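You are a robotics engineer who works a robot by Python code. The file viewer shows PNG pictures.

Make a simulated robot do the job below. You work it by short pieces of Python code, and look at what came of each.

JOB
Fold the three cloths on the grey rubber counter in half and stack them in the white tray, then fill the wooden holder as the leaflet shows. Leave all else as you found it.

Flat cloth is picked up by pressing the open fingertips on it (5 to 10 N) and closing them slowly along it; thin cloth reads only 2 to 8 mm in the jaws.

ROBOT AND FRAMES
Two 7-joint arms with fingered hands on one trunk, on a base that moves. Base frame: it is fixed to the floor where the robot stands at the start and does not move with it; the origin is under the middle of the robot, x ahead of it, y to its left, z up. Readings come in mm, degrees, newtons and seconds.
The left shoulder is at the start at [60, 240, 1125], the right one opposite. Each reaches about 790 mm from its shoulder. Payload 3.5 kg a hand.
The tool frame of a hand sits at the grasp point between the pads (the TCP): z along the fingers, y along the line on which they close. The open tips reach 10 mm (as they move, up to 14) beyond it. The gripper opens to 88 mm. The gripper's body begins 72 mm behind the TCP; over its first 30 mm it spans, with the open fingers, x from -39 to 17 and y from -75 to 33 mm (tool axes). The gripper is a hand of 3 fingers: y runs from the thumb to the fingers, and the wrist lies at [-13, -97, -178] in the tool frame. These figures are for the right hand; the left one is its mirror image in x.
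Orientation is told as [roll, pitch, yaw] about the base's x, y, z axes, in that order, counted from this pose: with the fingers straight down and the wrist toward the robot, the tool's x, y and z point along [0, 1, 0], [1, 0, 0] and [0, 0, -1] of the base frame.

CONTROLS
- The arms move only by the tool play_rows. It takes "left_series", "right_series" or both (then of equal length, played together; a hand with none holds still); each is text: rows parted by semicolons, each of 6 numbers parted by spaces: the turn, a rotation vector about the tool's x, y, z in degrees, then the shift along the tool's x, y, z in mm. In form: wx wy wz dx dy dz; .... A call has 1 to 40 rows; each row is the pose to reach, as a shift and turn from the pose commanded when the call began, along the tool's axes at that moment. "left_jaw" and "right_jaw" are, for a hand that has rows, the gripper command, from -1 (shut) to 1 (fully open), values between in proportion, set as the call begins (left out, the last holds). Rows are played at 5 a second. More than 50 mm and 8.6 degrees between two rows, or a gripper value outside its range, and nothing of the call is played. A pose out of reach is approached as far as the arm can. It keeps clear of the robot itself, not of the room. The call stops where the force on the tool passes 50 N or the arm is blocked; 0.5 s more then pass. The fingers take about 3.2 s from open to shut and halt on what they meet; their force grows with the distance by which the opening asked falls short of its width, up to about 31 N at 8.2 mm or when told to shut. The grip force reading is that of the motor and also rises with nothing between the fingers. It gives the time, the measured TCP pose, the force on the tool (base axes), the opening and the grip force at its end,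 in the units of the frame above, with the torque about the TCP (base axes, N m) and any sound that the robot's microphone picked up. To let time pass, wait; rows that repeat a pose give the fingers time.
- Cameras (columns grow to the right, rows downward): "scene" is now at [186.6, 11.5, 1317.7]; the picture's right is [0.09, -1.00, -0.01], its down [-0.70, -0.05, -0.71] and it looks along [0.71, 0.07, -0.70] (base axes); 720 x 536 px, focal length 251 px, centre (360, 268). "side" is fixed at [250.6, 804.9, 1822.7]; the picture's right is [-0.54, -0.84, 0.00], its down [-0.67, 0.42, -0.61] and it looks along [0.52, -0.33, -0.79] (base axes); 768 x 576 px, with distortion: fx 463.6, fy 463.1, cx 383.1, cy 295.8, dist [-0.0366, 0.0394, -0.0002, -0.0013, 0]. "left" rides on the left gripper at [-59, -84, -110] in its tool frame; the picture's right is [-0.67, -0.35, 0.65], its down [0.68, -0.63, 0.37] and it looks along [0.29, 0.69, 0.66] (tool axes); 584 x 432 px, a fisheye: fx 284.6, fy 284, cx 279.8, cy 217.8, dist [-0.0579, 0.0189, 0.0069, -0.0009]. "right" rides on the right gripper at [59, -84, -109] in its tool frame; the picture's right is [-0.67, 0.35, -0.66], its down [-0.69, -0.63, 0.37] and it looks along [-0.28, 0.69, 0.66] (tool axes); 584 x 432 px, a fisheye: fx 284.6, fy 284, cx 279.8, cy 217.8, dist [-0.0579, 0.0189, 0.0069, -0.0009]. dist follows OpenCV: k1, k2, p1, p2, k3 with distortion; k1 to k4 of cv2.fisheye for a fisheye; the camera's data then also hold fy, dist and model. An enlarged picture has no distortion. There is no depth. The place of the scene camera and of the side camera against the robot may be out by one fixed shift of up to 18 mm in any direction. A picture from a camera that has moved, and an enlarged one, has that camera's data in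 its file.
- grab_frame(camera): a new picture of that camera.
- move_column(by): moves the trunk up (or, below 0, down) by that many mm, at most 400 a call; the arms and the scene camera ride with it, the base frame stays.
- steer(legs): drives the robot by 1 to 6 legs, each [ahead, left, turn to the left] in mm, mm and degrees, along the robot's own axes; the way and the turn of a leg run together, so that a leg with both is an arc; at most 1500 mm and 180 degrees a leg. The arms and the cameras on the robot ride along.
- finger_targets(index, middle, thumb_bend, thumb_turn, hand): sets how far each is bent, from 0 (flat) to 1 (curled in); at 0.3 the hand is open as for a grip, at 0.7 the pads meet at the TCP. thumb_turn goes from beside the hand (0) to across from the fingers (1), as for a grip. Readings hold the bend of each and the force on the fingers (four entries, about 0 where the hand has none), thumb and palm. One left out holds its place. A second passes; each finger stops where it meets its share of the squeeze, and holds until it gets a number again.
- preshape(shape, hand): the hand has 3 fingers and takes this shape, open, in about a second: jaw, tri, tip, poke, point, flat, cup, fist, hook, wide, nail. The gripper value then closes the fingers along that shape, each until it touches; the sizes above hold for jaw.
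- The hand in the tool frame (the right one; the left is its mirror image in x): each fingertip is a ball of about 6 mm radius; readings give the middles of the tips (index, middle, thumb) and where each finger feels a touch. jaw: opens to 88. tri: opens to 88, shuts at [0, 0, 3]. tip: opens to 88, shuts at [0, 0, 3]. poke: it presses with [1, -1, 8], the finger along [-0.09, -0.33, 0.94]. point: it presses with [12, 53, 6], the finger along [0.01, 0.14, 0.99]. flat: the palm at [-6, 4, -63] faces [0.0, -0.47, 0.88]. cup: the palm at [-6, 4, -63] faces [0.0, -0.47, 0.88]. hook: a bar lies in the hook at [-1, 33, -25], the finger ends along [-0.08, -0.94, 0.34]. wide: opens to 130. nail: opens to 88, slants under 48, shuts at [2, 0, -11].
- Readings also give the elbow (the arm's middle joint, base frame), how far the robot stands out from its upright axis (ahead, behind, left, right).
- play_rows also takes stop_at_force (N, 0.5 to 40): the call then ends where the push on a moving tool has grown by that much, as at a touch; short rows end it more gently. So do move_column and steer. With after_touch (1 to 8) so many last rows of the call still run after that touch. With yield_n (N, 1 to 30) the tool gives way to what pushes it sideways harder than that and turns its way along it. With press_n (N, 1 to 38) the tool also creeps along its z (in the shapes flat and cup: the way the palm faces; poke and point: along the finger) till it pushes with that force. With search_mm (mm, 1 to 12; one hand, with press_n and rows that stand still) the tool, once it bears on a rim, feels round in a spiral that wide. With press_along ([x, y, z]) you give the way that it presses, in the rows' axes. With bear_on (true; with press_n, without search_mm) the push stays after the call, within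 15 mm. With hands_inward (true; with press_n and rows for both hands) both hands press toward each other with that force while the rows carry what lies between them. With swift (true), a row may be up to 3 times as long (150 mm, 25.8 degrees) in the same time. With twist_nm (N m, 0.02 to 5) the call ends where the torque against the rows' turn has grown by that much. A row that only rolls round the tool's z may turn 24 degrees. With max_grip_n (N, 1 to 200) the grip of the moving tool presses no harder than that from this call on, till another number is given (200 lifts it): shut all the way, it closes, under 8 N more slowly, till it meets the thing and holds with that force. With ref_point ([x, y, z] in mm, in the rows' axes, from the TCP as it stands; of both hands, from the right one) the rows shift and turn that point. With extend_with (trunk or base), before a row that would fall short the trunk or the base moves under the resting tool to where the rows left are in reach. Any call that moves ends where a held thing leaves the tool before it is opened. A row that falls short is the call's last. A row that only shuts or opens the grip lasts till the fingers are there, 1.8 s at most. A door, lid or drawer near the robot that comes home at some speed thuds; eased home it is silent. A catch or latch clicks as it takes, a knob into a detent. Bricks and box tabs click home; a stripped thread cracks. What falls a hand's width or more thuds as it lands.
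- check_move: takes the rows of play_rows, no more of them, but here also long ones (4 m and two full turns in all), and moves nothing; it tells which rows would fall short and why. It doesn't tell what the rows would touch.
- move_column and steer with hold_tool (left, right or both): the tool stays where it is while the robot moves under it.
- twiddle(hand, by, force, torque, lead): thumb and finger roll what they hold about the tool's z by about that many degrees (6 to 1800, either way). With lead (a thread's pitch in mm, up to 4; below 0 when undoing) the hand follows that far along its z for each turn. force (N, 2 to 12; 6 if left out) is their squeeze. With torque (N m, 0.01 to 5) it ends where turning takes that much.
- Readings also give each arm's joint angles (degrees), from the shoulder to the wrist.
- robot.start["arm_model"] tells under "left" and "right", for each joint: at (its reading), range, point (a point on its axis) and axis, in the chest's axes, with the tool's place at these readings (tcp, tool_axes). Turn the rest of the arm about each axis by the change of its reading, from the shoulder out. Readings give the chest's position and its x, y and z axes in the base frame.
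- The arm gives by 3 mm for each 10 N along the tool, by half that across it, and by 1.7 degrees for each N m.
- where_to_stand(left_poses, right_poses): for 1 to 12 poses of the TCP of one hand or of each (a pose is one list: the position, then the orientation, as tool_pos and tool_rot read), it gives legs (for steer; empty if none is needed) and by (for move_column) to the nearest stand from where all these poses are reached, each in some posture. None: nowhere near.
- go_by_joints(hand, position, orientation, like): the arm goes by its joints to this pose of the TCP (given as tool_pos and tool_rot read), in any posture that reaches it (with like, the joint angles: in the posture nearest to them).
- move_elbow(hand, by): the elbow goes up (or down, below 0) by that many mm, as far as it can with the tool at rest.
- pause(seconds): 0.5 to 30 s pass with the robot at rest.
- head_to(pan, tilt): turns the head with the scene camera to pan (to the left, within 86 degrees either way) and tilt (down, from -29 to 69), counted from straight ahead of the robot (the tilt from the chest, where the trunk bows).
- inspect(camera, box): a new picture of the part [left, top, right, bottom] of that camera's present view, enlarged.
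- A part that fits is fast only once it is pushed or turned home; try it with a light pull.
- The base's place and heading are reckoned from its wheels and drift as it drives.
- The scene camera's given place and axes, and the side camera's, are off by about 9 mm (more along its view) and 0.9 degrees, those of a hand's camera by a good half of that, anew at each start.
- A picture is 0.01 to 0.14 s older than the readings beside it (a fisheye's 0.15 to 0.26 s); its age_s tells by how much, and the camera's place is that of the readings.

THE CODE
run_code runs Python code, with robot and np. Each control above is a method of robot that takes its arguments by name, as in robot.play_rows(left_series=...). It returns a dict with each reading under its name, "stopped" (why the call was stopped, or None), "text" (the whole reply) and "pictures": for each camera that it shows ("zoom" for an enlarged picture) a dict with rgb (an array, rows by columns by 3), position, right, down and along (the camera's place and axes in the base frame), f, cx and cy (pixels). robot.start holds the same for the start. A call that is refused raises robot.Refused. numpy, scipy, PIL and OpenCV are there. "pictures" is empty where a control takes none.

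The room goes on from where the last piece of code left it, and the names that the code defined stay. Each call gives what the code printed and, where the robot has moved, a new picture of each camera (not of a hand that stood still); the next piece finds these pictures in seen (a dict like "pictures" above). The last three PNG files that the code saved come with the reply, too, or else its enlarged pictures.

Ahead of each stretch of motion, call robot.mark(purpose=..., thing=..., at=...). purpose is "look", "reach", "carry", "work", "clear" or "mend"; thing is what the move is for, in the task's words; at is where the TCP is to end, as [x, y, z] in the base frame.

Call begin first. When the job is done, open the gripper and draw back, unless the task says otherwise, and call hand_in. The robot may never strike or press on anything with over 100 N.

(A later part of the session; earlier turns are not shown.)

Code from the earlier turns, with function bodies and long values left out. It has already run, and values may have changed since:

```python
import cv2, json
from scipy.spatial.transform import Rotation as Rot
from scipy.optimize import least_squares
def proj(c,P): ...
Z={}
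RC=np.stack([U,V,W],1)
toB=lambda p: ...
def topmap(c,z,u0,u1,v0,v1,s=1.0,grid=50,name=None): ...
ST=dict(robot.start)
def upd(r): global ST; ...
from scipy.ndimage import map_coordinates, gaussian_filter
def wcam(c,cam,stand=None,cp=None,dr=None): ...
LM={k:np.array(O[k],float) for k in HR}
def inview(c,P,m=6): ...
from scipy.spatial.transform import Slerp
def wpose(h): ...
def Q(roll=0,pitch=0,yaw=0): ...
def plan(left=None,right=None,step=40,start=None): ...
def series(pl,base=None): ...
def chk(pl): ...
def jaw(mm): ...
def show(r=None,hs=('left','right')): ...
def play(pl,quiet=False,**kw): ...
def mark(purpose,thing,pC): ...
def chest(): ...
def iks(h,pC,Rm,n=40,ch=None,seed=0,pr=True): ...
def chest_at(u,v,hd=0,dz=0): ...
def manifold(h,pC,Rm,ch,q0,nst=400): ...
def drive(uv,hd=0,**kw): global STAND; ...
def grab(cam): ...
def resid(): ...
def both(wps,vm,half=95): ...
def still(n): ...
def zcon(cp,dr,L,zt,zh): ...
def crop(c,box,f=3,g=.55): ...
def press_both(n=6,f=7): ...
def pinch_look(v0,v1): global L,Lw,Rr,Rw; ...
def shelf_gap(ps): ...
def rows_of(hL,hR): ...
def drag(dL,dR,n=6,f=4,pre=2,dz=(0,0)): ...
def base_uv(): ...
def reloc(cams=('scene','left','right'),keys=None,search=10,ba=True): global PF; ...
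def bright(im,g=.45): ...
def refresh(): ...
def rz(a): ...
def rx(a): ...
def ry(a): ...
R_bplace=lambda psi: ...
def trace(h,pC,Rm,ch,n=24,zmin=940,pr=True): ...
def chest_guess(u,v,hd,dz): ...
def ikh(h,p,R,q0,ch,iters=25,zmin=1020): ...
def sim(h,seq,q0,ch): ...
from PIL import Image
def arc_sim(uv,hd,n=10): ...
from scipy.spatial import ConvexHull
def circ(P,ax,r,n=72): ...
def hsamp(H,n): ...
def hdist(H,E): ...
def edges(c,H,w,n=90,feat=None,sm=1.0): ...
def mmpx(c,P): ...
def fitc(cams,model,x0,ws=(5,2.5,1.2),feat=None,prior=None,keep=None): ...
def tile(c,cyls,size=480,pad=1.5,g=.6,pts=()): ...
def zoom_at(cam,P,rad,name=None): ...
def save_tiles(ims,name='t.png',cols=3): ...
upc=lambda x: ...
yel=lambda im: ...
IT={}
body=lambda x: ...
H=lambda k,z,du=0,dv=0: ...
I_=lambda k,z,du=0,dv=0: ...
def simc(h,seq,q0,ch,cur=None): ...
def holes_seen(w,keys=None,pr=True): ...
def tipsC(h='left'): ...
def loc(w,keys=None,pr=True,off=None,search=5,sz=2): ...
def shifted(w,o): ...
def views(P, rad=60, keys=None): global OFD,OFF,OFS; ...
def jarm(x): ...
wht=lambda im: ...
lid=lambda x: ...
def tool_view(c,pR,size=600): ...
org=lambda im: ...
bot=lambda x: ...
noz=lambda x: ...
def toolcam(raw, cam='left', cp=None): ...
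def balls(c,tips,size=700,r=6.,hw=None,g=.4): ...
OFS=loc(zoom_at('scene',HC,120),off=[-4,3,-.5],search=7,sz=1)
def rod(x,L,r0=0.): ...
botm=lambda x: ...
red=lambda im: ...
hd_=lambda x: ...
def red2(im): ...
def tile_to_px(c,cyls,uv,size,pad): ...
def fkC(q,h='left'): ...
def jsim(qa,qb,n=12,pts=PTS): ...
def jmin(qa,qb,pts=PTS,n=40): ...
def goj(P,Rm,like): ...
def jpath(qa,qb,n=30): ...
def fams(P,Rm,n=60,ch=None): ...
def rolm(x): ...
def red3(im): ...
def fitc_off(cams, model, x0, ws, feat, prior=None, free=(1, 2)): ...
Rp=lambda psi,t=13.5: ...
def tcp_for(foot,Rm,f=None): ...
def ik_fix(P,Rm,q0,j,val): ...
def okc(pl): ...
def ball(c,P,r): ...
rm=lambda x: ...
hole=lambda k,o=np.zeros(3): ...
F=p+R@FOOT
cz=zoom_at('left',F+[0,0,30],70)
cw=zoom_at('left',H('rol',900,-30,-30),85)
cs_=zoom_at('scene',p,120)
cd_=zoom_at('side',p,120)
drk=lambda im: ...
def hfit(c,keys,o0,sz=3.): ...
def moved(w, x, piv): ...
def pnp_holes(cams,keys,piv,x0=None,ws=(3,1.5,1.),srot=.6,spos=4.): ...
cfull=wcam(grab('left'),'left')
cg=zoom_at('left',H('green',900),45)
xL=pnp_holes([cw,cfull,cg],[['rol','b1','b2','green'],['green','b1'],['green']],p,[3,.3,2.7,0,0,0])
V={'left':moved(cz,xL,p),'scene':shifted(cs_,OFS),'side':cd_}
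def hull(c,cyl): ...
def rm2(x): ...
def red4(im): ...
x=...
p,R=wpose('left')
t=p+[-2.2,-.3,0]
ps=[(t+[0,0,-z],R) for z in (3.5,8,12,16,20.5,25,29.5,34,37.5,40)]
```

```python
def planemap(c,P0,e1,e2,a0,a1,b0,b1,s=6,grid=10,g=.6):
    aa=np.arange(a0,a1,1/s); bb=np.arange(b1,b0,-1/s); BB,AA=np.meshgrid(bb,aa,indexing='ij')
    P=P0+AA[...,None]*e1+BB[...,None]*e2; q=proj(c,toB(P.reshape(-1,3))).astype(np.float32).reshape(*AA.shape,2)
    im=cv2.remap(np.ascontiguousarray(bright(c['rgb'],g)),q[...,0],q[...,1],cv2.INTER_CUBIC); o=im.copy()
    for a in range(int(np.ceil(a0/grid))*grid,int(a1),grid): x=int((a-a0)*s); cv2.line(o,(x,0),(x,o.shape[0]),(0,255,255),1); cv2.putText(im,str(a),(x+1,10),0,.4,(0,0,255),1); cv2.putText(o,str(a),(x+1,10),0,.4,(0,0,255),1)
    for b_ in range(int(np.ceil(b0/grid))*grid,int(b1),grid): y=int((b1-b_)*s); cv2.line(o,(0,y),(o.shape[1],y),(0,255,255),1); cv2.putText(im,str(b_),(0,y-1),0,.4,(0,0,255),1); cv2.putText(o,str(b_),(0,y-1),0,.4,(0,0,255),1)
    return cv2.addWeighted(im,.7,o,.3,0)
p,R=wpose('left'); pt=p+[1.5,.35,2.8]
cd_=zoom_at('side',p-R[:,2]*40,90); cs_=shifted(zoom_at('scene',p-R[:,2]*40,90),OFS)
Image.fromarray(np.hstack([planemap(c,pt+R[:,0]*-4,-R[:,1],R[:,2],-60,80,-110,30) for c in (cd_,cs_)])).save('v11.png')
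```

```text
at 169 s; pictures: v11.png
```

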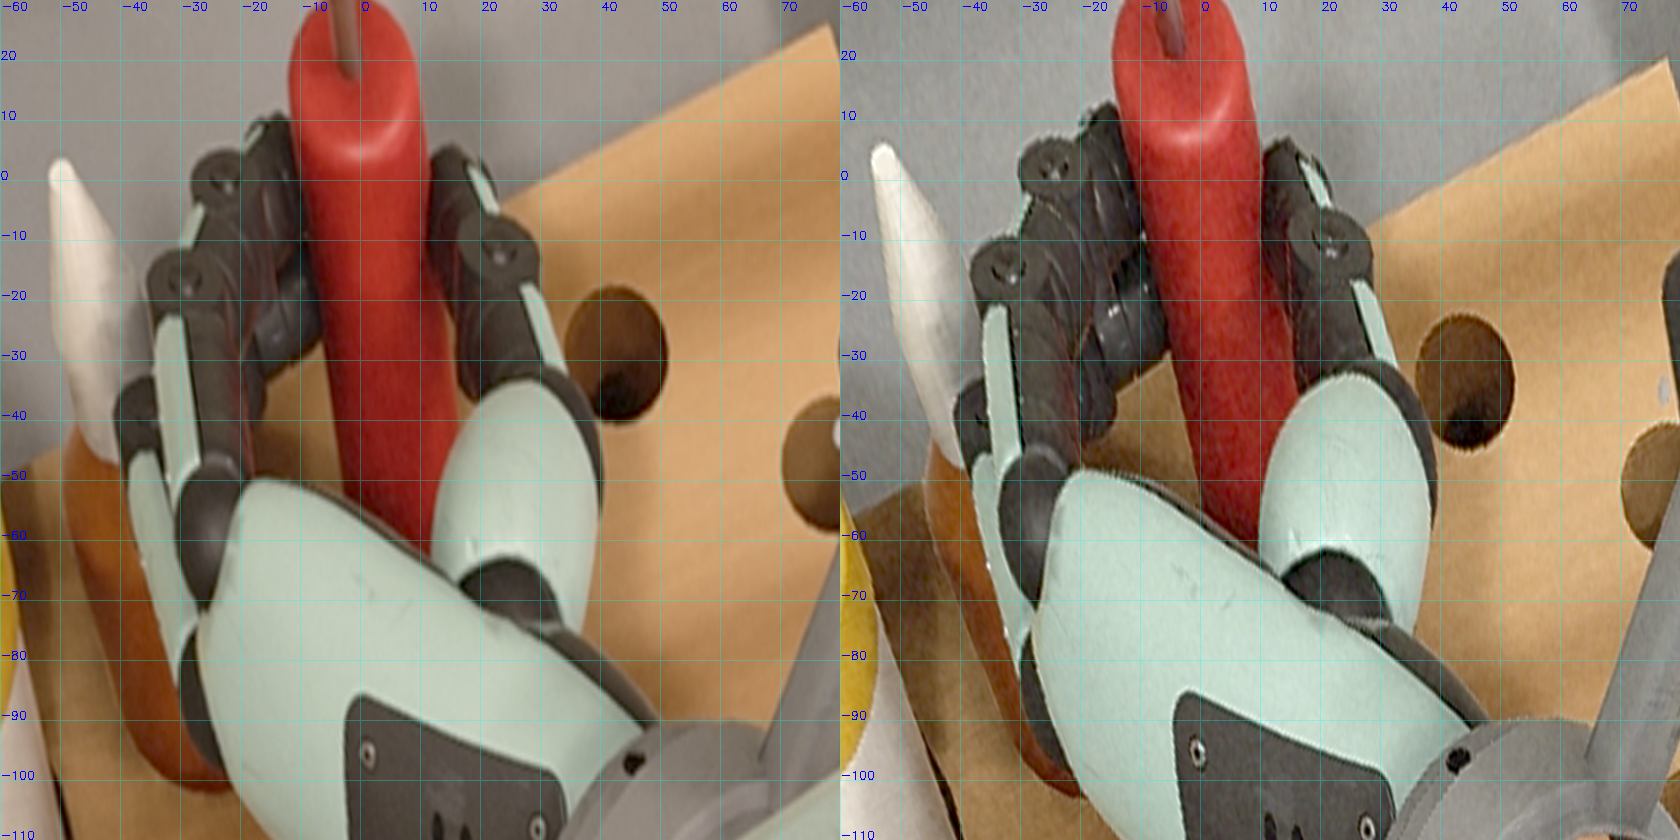

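```python
b2s=zoom_at('side',np.array([943,845,870.]),100); b2c=shifted(zoom_at('scene',np.array([943,845,870.]),100),OFS)
b1s=[(n,wcam(Z[n],'side')) for n in Z if n.startswith('sd') and inview(wcam(Z[n],'side'),np.array([688,630,870.]),5) and inview(wcam(Z[n],'side'),np.array([688,780,870.]),5)]
print([n for n,_ in b1s])
ims=[bright(topmap(c,870.4,900,1000,740,950,4.,grid=10),.7) for c in (b2s,b2c)]+[bright(topmap(c,870.4,650,750,600,810,4.,grid=10),.7) for n,c in b1s[-2:]]
while len(ims)<4: ims.append(np.zeros_like(ims[0]))
Image.fromarray(np.vstack([np.hstack(ims[:2]),np.hstack(ims[2:])])).save('v12.png')
```

```text
['sd1', 'sd3', 'sd5', 'sd6']
at 169 s; pictures: v12.png
```

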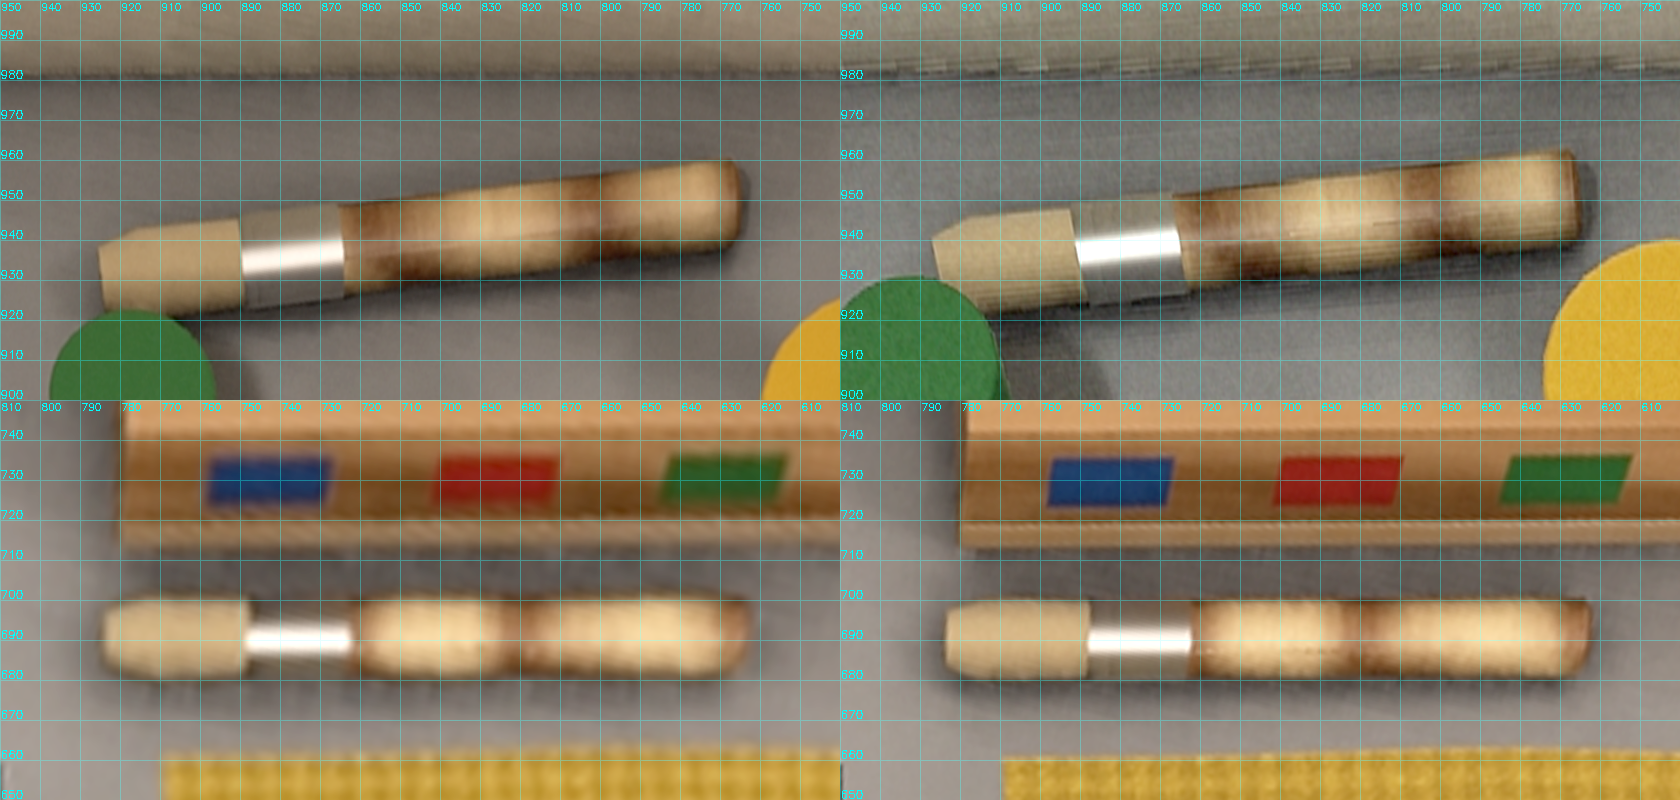

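```python
ch=chest(); q=np.array(ST['left_joint angles']); _,_,J=fkC(q); S=J[1]; L1=np.linalg.norm(J[3]-S); L2=np.linalg.norm(J[5]-J[3]); print(S,L1,L2)
def low_elbow(P,Rm):
    W=P+Rm@np.array([13,-97,-178.]); d=np.linalg.norm(W-S); e=(W-S)/d; a=(L1**2-L2**2+d*d)/(2*d); r=np.sqrt(max(L1**2-a*a,0)); dn=np.array([0,0,-1.]); dn-=e*(dn@e); dn/=np.linalg.norm(dn)
    return S+a*e+r*dn
p,R=wpose('left'); Rk1=rx(-15)@Q(0,-12,0); g1=np.array([686.8,678.,875.5]); sl=Slerp([0,1],Rot.from_matrix([R,Rk1]))
y_,z_=R[:,1],R[:,2]; p1=p-2.5*y_
rel=[(p-1.2*y_,R),(p1,R),(p1-5*z_+[0,0,1.5],R),(p1-18*z_+[0,0,6],R),(p1-34*z_+[0,0,14],R)]
pl=plan(left=[(np.array([768,660,1000.]),sl(.25).as_matrix()),(np.array([715,672,1000.]),sl(.7).as_matrix()),(g1+[-4,0,72],Rk1)],step=42,start={'left':rel[-1]})
for P,Rr in rel+pl['left']: print(P.round(0),'lowest possible elbow',low_elbow(P,Rr).round(0),'cam',(P+Rr@[-62,-92,-118]).round(0))
print(low_elbow(g1,Rk1))
r=robot.check_move(**series({'left':rel+pl['left']+[(g1,Rk1)]})); print(r['text']); print(r.keys())
```

```text
[ 319.36  909.59 1211.06] 302.58682614820634 287.37709975236265
[824. 636. 944.] lowest possible elbow [420. 811. 943.] cam [ 697.  588. 1032.]
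[824. 635. 944.] lowest possible elbow [420. 811. 943.] cam [ 696.  587. 1032.]
[819. 637. 947.] lowest possible elbow [417. 813. 941.] cam [ 692.  589. 1035.]
[807. 642. 955.] lowest possible elbow [409. 819. 937.] cam [ 680.  593. 1043.]
[793. 647. 966.] lowest possible elbow [400. 825. 932.] cam [ 666.  599. 1054.]
[788. 650. 975.] lowest possible elbow [396. 831. 929.] cam [ 661.  603. 1064.]
[781. 654. 989.] lowest possible elbow [392. 838. 926.] cam [ 654.  609. 1078.]
[772. 658. 999.] lowest possible elbow [387. 844. 924.] cam [ 645.  616. 1090.]
[ 763.  662. 1000.] lowest possible elbow [383. 851. 921.] cam [ 637.  621. 1093.]
[ 752.  664. 1000.] lowest possible elbow [379. 856. 919.] cam [ 627.  625. 1095.]
[ 742.  667. 1000.] lowest possible elbow [378. 859. 918.] cam [ 618.  629. 1097.]
[ 731.  669. 1000.] lowest possible elbow [378. 860. 918.] cam [ 608.  632. 1099.]
[ 720.  671. 1000.] lowest possible elbow [380. 860. 919.] cam [ 599.  635. 1101.]
[711. 673. 999.] lowest possible elbow [383. 859. 920.] cam [ 591.  638. 1102.]
[701. 675. 987.] lowest possible elbow [381. 861. 919.] cam [ 583.  640. 1092.]
[692. 676. 968.] lowest possible elbow [377. 865. 917.] cam [ 575.  642. 1075.]
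[686. 678. 954.] lowest possible elbow [373. 868. 916.] cam [ 570.  643. 1063.]
[683. 678. 948.] lowest possible elbow [372. 869. 916.] cam [ 568.  643. 1057.]
[343.87 890.94 910.04]
every row is in reach
left fingertips at the last pose, as now bent (base frame): [[881.0, 423.0, 875.0], [884.0, 434.0, 872.0], [855.0, 434.0, 870.0]]
dict_keys(['stopped', 'text', 'every row is in reach', 'left fingertips at the last pose, as now bent (base frame)', 'pictures'])
at 169 s; pictures: scene, side
```

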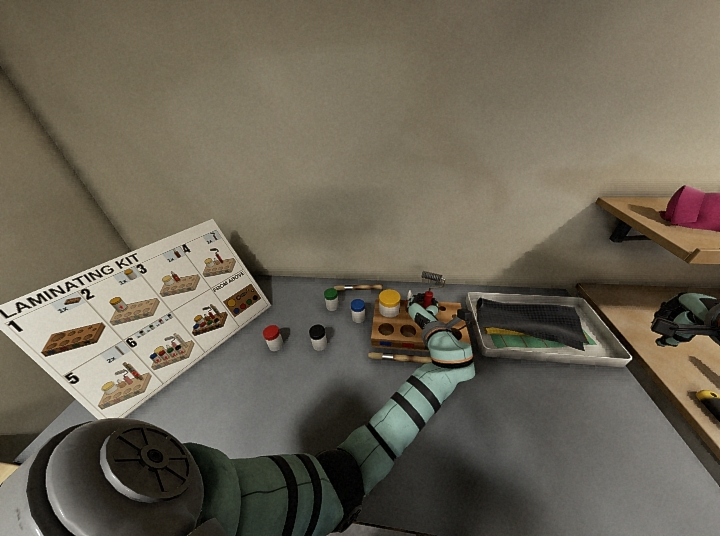

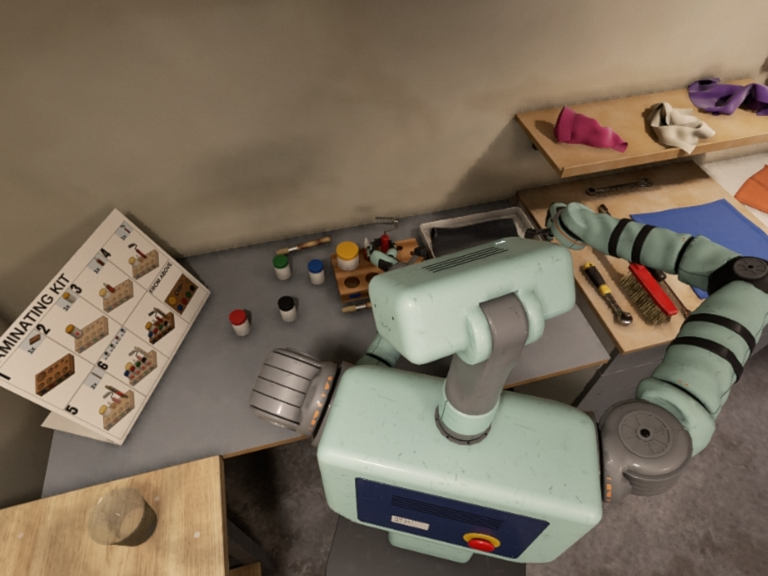

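```python
Rk2=rz(6.4)@rx(-15)@Q(0,-5,0); g2=np.array([942.8,820.3,873.5]); sl=Slerp([0,1],Rot.from_matrix([R,Rk2]))
pl=plan(left=[(np.array([780,672,1003.]),sl(.27).as_matrix()),(np.array([808,748,1020.]),sl(.68).as_matrix()),(np.array([905,808,980.]),sl(.97).as_matrix()),(g2+[-3,0,55],Rk2),(g2+[-2,0,28],Rk2)],step=42,start={'left':rel[-1]})
pl['left']+=[pl['left'][-1]]*1
HP={'tipF':([9,21,3],6),'tipT':([0,-21,3],7),'pip':([9,32,-23],7),'bulb':([0,-28,-52],16),'b1':([39,-75,-72],0),'b2':([-17,-75,-72],0),'b3':([39,33,-72],0),'b4':([-17,33,-72],0),'cam':([-62,-92,-118],22),'wr':([13,-97,-178],50)}
def segd(P,A,B):
    A=np.array(A,float); B=np.array(B,float); t=np.clip((P-A)@(B-A)/((B-A)@(B-A)),0,1); return np.linalg.norm(P-A-t*(B-A))
def cyld(P,c,r,top): return np.hypot(max(np.hypot(P[0]-c[0],P[1]-c[1])-r,0),max(P[2]-top,0))
def boxd(P,lo,hi): return np.linalg.norm(np.maximum(np.maximum(np.array(lo)-P,P-np.array(hi)),0))
OB={'yellow':lambda P:cyld(P,LM['hole_y'],28.5,949),'bottle':lambda P:min(cyld(P,LM['hole_bot'],14.6,927),cyld(P,LM['hole_bot'],8,962)),
    'roller':lambda P:min(cyld(P,LM['hole_rol'],11,960),segd(P,[835.9,660,1015],[817.1,614,1015])-11,segd(P,[814,606,984],[814,606,1015])-2,segd(P,[814,606,984],[826.5,637,972])-2),
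    'holder':lambda P:boxd(P,[721,540,800],[864,780,900]),'wall':lambda P:989-P[0],'counter':lambda P:P[2]-862.4,'tray':lambda P:boxd(P,[718,196,800],[918,513,903])}
for k in ('blue','green','black','red'): OB[k]=(lambda k:lambda P:cyld(P,IT[k],19.5,921.5))(k)
def clear(ps,extra={},skip=(),start=None,lim=25):
    res={}; prev=start or wpose('left'); D=[]
    for w in ps:
        sl_=Slerp([0,1],Rot.from_matrix([prev[1],w[1]])); D+=[(prev[0]+(w[0]-prev[0])*s,sl_(s).as_matrix()) for s in (.25,.5,.75,1)]; prev=w
    for P,Rr in D:
        for n,(v,r) in {**HP,**extra}.items():
            X=P+Rr@np.array(v,float)
            for o,f in OB.items():
                if o in skip: continue
                d=f(X)-r
                if d<res.get(o,(1e9,))[0]: res[o]=(round(float(d),1),n,P.round(0).tolist())
    print({o:v for o,v in res.items() if v[0]<lim}); return min(v[0] for v in res.values())
m=clear(pl['left'],start=rel[-1]); print([low_elbow(*w).round(0)[2] for w in pl['left']])
s=okc({'left':rel+pl['left']+[(g2,Rk2)]}); print(s)
if s=='ok' and m>4:
    mark('clear','red roller',rel[-1][0]); play({'left':rel[:1]+rel[1:2]*2+rel[2:]},left_jaw=jaw(30))
```

```text
{'bottle': (14.5, 'tipF', [792.0, 648.0, 968.0]), 'roller': (23.0, 'tipF', [792.0, 648.0, 968.0]), 'wall': (13.2, 'pip', [941.0, 820.0, 901.0])}
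[np.float64(929.0), np.float64(927.0), np.float64(925.0), np.float64(925.0), np.float64(926.0), np.float64(929.0), np.float64(933.0), np.float64(940.0), np.float64(950.0), np.float64(966.0), np.float64(984.0), np.float64(1003.0), np.float64(1012.0), np.float64(1009.0), np.float64(1007.0), np.float64(1007.0)]
ok
stopped: None ["left joints allow a turn about the tool's z of: [360.0, -10.0]"]
left C [793.2 647.1 965.7] rpy [-76.6   0.   68.3] F [ 1.9 -2.7 -0.9] w 28.9 g 0.0 elb [416. 826. 932.] q [22.7, -2.8, -13.3, 91.6, -44.6, -82.9, 171.0]
    tips [[-4.9, 20.6, 2.8], [9.1, 21.2, 3.0], [-0.1, -20.1, 2.2]] ff [0.0, 0.0, 0.0, 0.0, 0.0, 0.1]
base [182.7 715.9] -27.9 chest [ 178.  714. 1211.] t 171.7
at 172 s; pictures: scene, left, side
```

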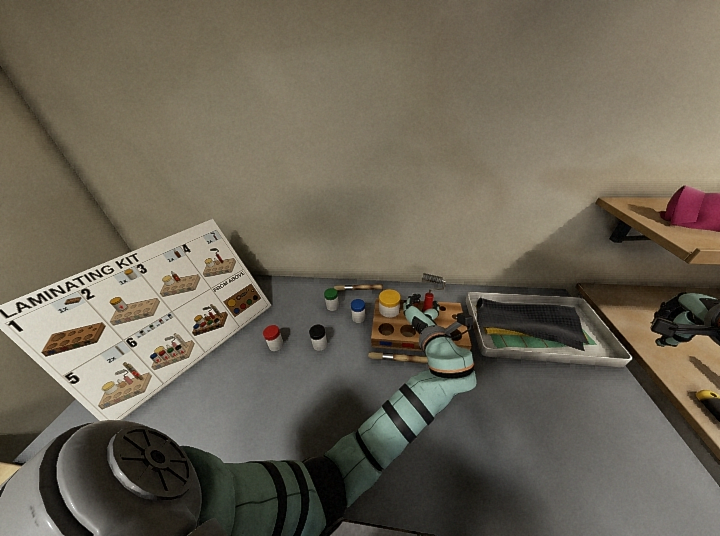

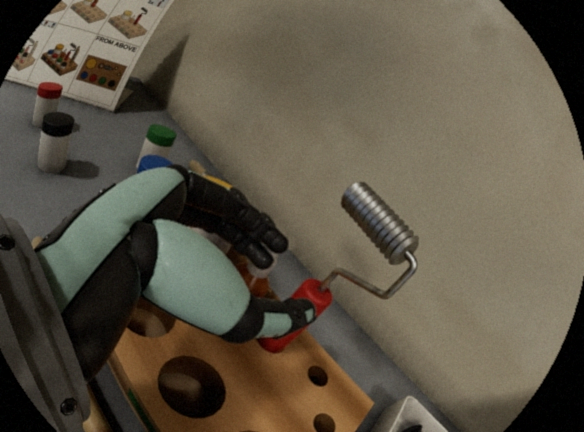

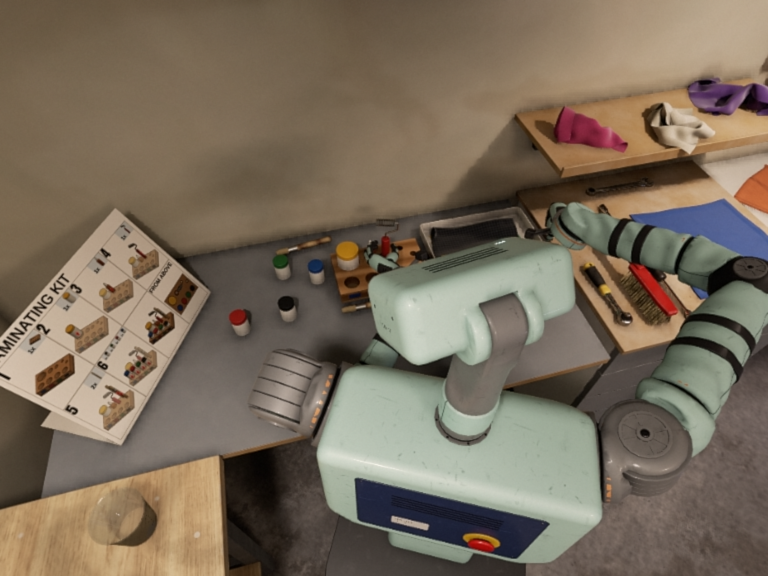

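```python
p,R=wpose('left'); sl=Slerp([0,1],Rot.from_matrix([R,Rk2]))
pl=plan(left=[(np.array([786,676,1010.]),sl(.27).as_matrix()),(np.array([820,750,1022.]),sl(.68).as_matrix()),(np.array([908,808,980.]),sl(.97).as_matrix()),(g2+[-3,0,55],Rk2),(g2+[-2,0,28],Rk2)],step=42)
pl['left']+=[pl['left'][-1]]*2
m=clear(pl['left']); print([int(low_elbow(*w)[2]) for w in pl['left']]); s=okc(pl); print(s)
if s=='ok' and m>4:
    mark('reach','back brush',g2); play(pl)
```

```text
{'bottle': (13.9, 'tipF', [792.0, 648.0, 968.0]), 'roller': (22.5, 'tipF', [792.0, 648.0, 968.0]), 'wall': (13.2, 'pip', [941.0, 820.0, 902.0])}
[929, 927, 926, 926, 927, 930, 936, 943, 954, 968, 986, 1003, 1011, 1009, 1007, 1007, 1007]
ok
stopped: None ["left joints allow a turn about the tool's z of: [70.0, -70.0]"]
left C [941.2 819.9 901.5] rpy [-14.8  -4.7   7.7] F [1.1 0.  1.1] w 28.9 g 0.0 elb [ 568.  967. 1032.] q [37.0, 38.6, -2.9, 66.8, 42.8, -69.2, 59.8]
    tips [[-4.9, 20.6, 2.8], [9.1, 21.2, 3.0], [-0.1, -20.1, 2.2]] ff [0.0, 0.1, 0.0, 0.0, 0.0, 0.1]
base [182.7 715.9] -27.9 chest [ 180.  715. 1211.] t 175.9
at 176 s; pictures: scene, left, side
```

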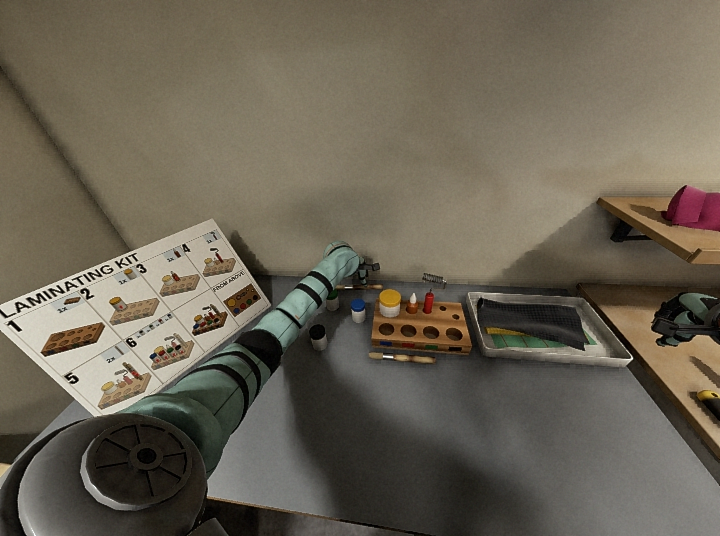

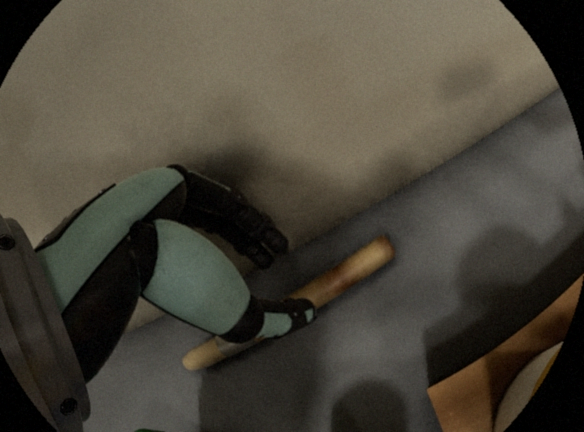

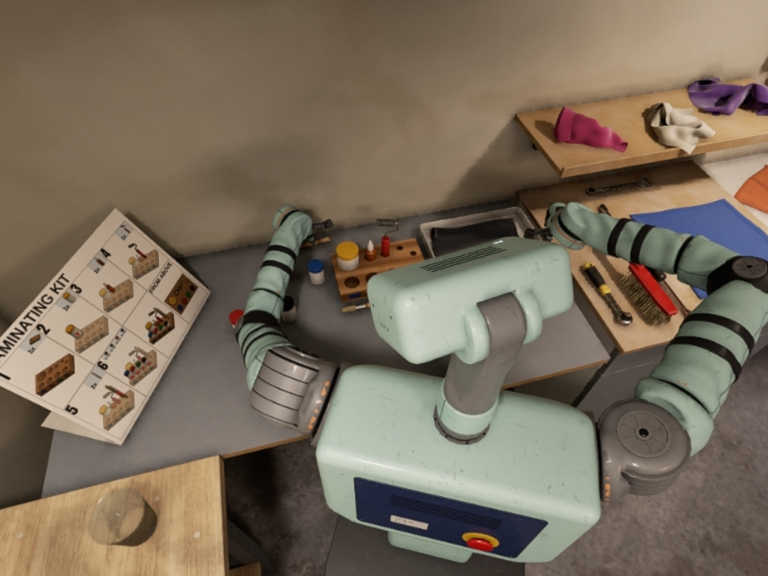

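```python
p,R=wpose('left'); c=zoom_at('left',np.array([942,835,870.]),85)
def brm(x): # end (u,v), direction in degrees from +v toward -u, z
    a=np.radians(x[2]); d=np.array([-np.sin(a),np.cos(a),0]); A=np.array([x[0],x[1],x[3]]); return [(A,A+d*150,8.,8.,1.5)]
def wood(im):
    g=np.stack([gaussian_filter(im[...,k],1.3) for k in range(3)],-1); return np.clip((g[...,0]-g[...,2])/(g.sum(-1)+12),0,.2)
xb=fitc([c],brm,[950,766,6.4,870.4],ws=(3.5,2,1.2),feat=wood,prior=lambda x:[(x[3]-870.4)*30])
rs=shifted(zoom_at('scene',H('rol',970),70),OFS); rd=zoom_at('side',H('rol',970),70)
wire=[H('rol',960),H('rol',972),np.array([814,606,984.]),np.array([814,606,1015.]),np.array([835.9,660,1015])]
hm=[(H('rol',870),H('rol',960),11,11,2.),(np.array([835.9,660,1015]),np.array([817.1,614,1015]),11)]
save_tiles([tile(c,brm(xb),pad=1.2,size=600,g=.5,pts=tipsC())]+[tile(k,hm,pad=1.1,size=600,pts=wire) for k in (rs,rd)],'v13.png')
```

```text
fit [948.8 763.8   7.4 870.4] res [0.45]
at 176 s; pictures: v13.png
```

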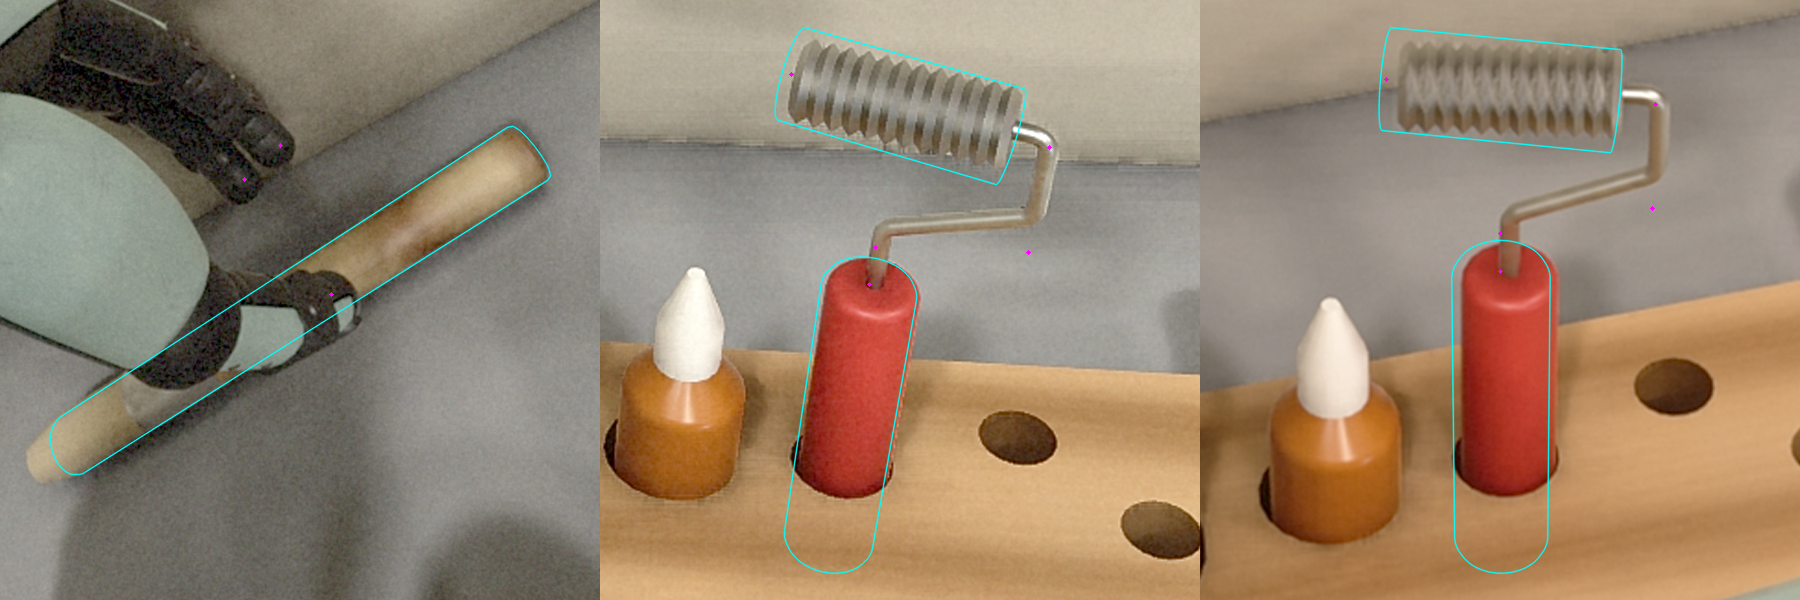

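```python
Rk2=rz(7.2)@rx(-15)@Q(0,-5,0); g2=np.array([942.4,821.7,873.0])
pl=plan(left=[(g2,Rk2)],step=15); clear(pl['left'])
play(pl)
r=upd(robot.play_rows(left_series=still(1),left_jaw=-1,max_grip_n=18)); show(r,['left']); print(ST['left_touch'])
```

```text
{'wall': (11.9, 'pip', [942.0, 822.0, 873.0]), 'counter': (-1.1, 'tipT', [942.0, 822.0, 873.0])}
stopped: None ["left joints allow a turn about the tool's z of: [60.0, -60.0]"]
left C [942.8 821.4 872.8] rpy [-15.3  -5.1   8.2] F [ 1.1 -0.7  2.2] w 28.9 g 0.1 elb [ 564.  964. 1026.] q [36.3, 37.3, -3.8, 62.9, 39.9, -62.7, 58.2]
    tips [[-4.9, 20.6, 2.8], [9.1, 21.2, 3.0], [-0.1, -20.1, 2.2]] ff [0.0, 0.0, 0.0, 0.0, 0.4, 0.0]
base [182.7 715.9] -27.9 chest [ 180.  715. 1211.] t 176.8
stopped: None ["left joints allow a turn about the tool's z of: [60.0, -60.0]"]
left C [942.7 821.6 872.9] rpy [-15.3  -5.1   8.2] F [ 0.9 -0.6  2.1] w 9.7 g 17.8 elb [ 564.  964. 1026.] q [36.3, 37.3, -3.8, 62.9, 39.9, -62.8, 58.2]
    tips [[-5.3, 12.6, 2.8], [8.6, 12.4, 4.2], [0.1, -10.5, 2.9]] ff [8.7, 6.3, 0.0, 0.0, 15.1, 0.0]
base [182.7 715.9] -27.9 chest [ 180.  715. 1211.] t 178.1
[[-4.5, 8.6, 4.1], [9.3, 8.7, 3.1], [0.0, -7.4, 3.1]]
at 178 s; pictures: scene, left, side
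```

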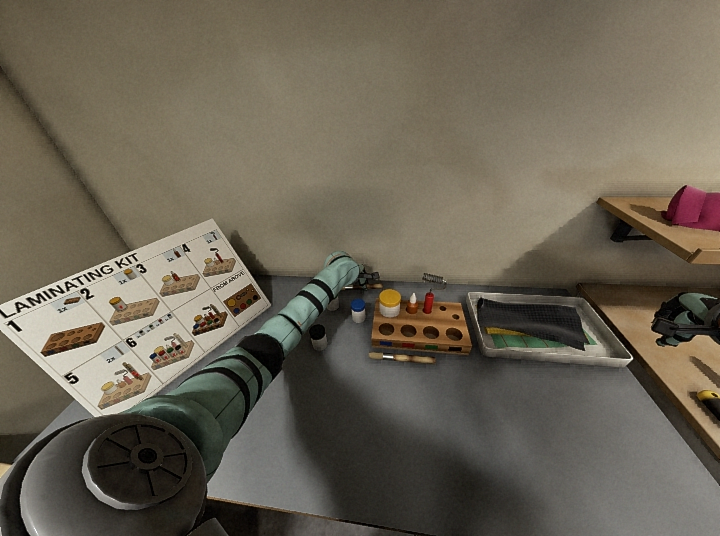

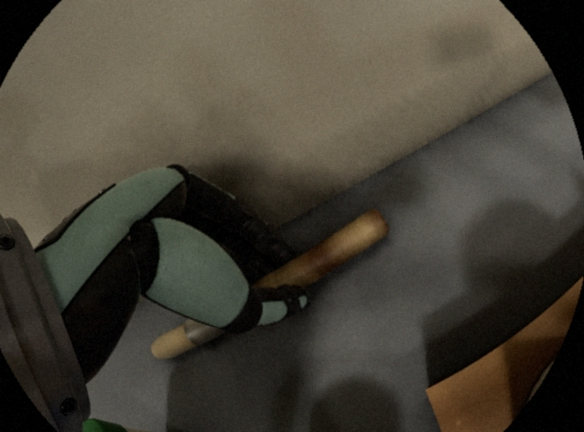

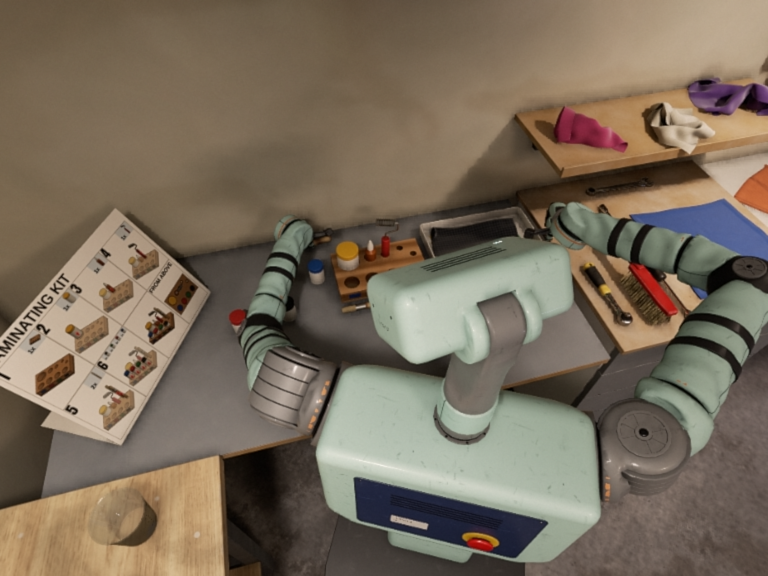

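```python
p,R=wpose('left'); c=zoom_at('left',p,85)
def brt(x,p,R,L=150): # foot in tool frame (3), slopes dy/dx and dz/dx
    a=np.array([1,x[3],x[4]]); a=a/np.linalg.norm(a); A=p+R@np.array(x[:3]); return [(A,A+R@a*L,8.,8.,1.5)]
xb=fitc([c],lambda x:brt(x,p,R),[-55,.6,18,0,-.27],ws=(3,2,1.2),feat=wood,prior=lambda x:[(x[1]-x[3]*x[0]-.6)*10,x[3]*60])
save_tiles([tile(c,brt(xb,p,R),pad=1.2,size=700,g=.5,pts=tipsC())],'v14.png')
def Rup(az,tau):
    f=np.array([np.cos(np.radians(az)),np.sin(np.radians(az)),0]); u=np.array([0,0,1.]); t=np.radians(tau)
    x=u*np.cos(t)+f*np.sin(t); z=f*np.cos(t)-u*np.sin(t); return np.stack([x,np.cross(z,x),z],1)
OB['roller']=lambda P:min(cyld(P,LM['hole_rol'],11,960),segd(P,[835.5,658,1017],[817.1,613,1017])-11,segd(P,[813.5,605,992],[813.5,605,1017])-2,segd(P,[813.5,605,992],[826.5,636,976])-2)
def brpts(f,a): return {'br%d'%s:(np.array(f)+np.array(a)*s,8) for s in (8,30,60,90,120,152)}
BF=xb[:3].copy(); BA_=np.array([1,xb[3],xb[4]]); BA_/=np.linalg.norm(BA_); tau=np.degrees(np.arctan(-xb[4])); print(BF,tau)
HP.update(tipF=([9,13,3],6),tipI=([-5,13,3],6),tipT=([0,-12,3],7),ipT=([0,-20,-14],7),mcpT=([0,-27,-38],10),pip=([9,28,-23],7),pipI=([-5,28,-23],7))
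Rm=Rup(52,tau+2); hov=tcp_for(H('b1',912),Rm,BF); sl=Slerp([0,1],Rot.from_matrix([R,Rm]))
pl=plan(left=[(p+[-4,-2,45],R),(np.array([868,775,1015.]),sl(.15).as_matrix()),(np.array([775,690,1035.]),sl(.55).as_matrix()),(np.array([772,590,1000.]),sl(.93).as_matrix()),(hov+[-20,-24,5],Rm),(hov,Rm)],step=42)
pl['left']+=[pl['left'][-1]]*2
m=clear(pl['left'],brpts(BF,BA_),skip=('counter',),lim=45); print([int(low_elbow(*w)[2]) for w in pl['left']]); print(len(pl['left']),okc(pl))
tin=hov-[0,0,40]; print(okc({'left':pl['left']+[(tin,Rm)]})); clear([(tin,Rm)],start=(hov,Rm),lim=45)
```

```text
fit [-54.4  -5.8  12.2   0.   -0.3] res [0.22]
[-54.35  -5.84  12.22] 15.611532138800547
{'yellow': (31.8, 'cam', [942.0, 821.0, 879.0]), 'bottle': (39.9, 'br8', [823.0, 744.0, 1027.0]), 'roller': (13.9, 'tipF', [772.0, 610.0, 1012.0]), 'holder': (12.0, 'br8', [846.0, 593.0, 968.0]), 'wall': (14.2, 'pipI', [942.0, 821.0, 879.0]), 'tray': (34.8, 'cam', [841.0, 582.0, 969.0]), 'blue': (38.7, 'b2', [942.0, 821.0, 879.0]), 'green': (29.5, 'b1', [942.0, 821.0, 879.0])}
[1005, 1007, 1005, 1001, 996, 989, 983, 978, 975, 976, 978, 981, 984, 987, 996, 1021, 1024, 1019, 1019, 1019]
20 ok
ok
{'roller': (18.3, 'tipT', [846.0, 593.0, 958.0]), 'holder': (6.1, 'cam', [846.0, 593.0, 928.0]), 'counter': (19.7, 'cam', [846.0, 593.0, 928.0]), 'tray': (19.7, 'cam', [846.0, 593.0, 928.0])}
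at 178 s; pictures: scene, side, v14.png
```

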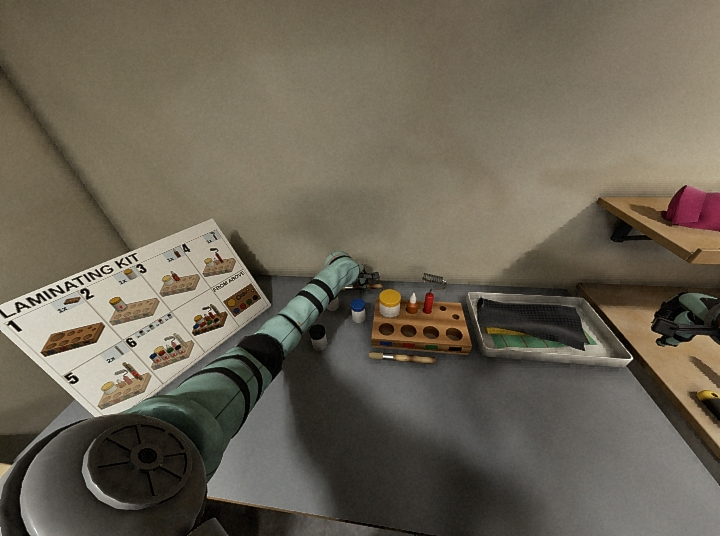

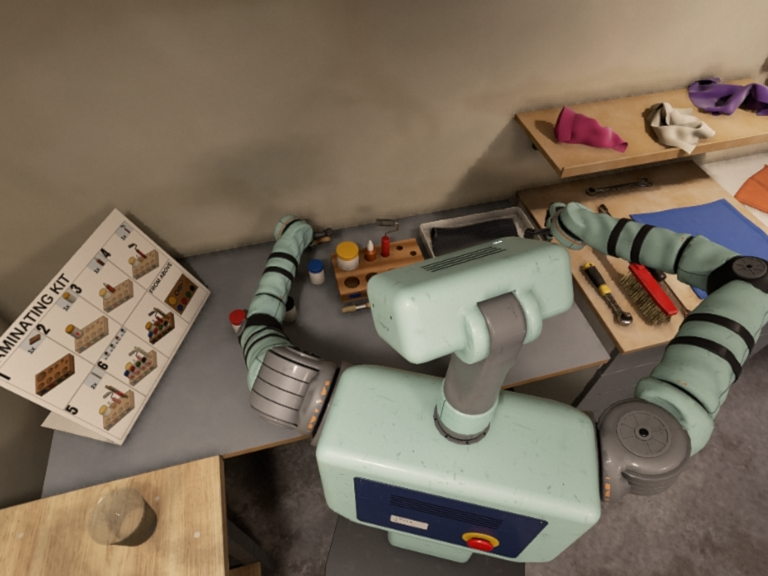

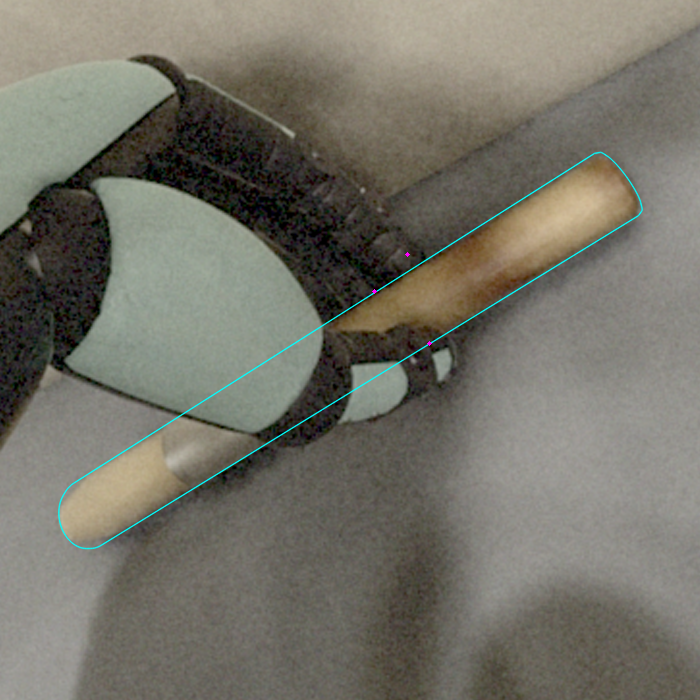

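```python
_hull0=hull
def hull(c,cyl):
    if isinstance(cyl[2],list):   # profile [(s,r),..] from A toward B
        A=np.array(cyl[0],float); e=np.array(cyl[1],float)-A; e/=np.linalg.norm(e)
        q=proj(c,toB(np.vstack([circ(A+e*s,e,r) for s,r in cyl[2]]))); return q[ConvexHull(q).vertices]
    return _hull0(c,cyl)
BP=[(0,6.7),(1.3,8),(150,8),(160,5.5)]
def brt(x,p,R,y0=.6,dy=0.): # foot x,z in tool frame, slope dz/dx
    a=np.array([1,dy,x[2]]); a=a/np.linalg.norm(a); A=p+R@np.array([x[0],y0+dy*x[0],x[1]]); return [(A,A+R@a,BP)]
xb=fitc([c],lambda x:brt(x,p,R),[-55,18,-.27],ws=(3,2,1.2),feat=wood); print(xb)
save_tiles([tile(c,brt(xb,p,R),pad=1.2,size=700,g=.5,pts=tipsC())],'v14.png')
BF=np.array([xb[0],.6,xb[1]]); BA_=np.array([1,0,xb[2]]); BA_/=np.linalg.norm(BA_); tau=np.degrees(np.arctan(-xb[2])); print(BF,tau,p+R@BF,p+R@(BF+160*BA_))
Rm=Rup(52,tau+1); hov=tcp_for(H('b1',912),Rm,BF); sl=Slerp([0,1],Rot.from_matrix([R,Rm]))
pl=plan(left=[(p+[-4,-2,45],R),(np.array([865,778,1015.]),sl(.15).as_matrix()),(np.array([768,690,1035.]),sl(.55).as_matrix()),(np.array([762,590,1000.]),sl(.93).as_matrix()),(hov+[-14,-26,5],Rm),(hov,Rm)],step=42)
pl['left']+=[pl['left'][-1]]*2
m=clear(pl['left'],brpts(BF,BA_),skip=('counter',),lim=45); print(len(pl['left']),okc(pl))
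tin=hov-[0,0,40]; print(okc({'left':pl['left']+[(tin,Rm)]})); clear([(tin,Rm)],start=(hov,Rm),lim=45)
```

```text
fit [-54.   21.7  -0.3] res [0.47]
[-54.03  21.73  -0.31]
[-54.03   0.6   21.73] 17.475046166888077 [952.09 764.46 866.28] [928.89 922.65 872.33]
{'yellow': (31.8, 'cam', [942.0, 821.0, 879.0]), 'bottle': (33.6, 'br8', [812.0, 742.0, 1028.0]), 'roller': (12.5, 'ipT', [836.0, 591.0, 970.0]), 'holder': (12.0, 'br8', [836.0, 591.0, 970.0]), 'wall': (14.2, 'pipI', [942.0, 821.0, 879.0]), 'tray': (41.9, 'cam', [832.0, 579.0, 971.0]), 'blue': (38.7, 'b2', [942.0, 821.0, 879.0]), 'green': (29.5, 'b1', [942.0, 821.0, 879.0])}
20 ok
ok
{'roller': (18.8, 'tipT', [836.0, 591.0, 960.0]), 'holder': (17.2, 'cam', [836.0, 591.0, 930.0]), 'counter': (24.3, 'cam', [836.0, 591.0, 930.0]), 'tray': (25.0, 'cam', [836.0, 591.0, 930.0])}
at 178 s; pictures: scene, side, v14.png
```

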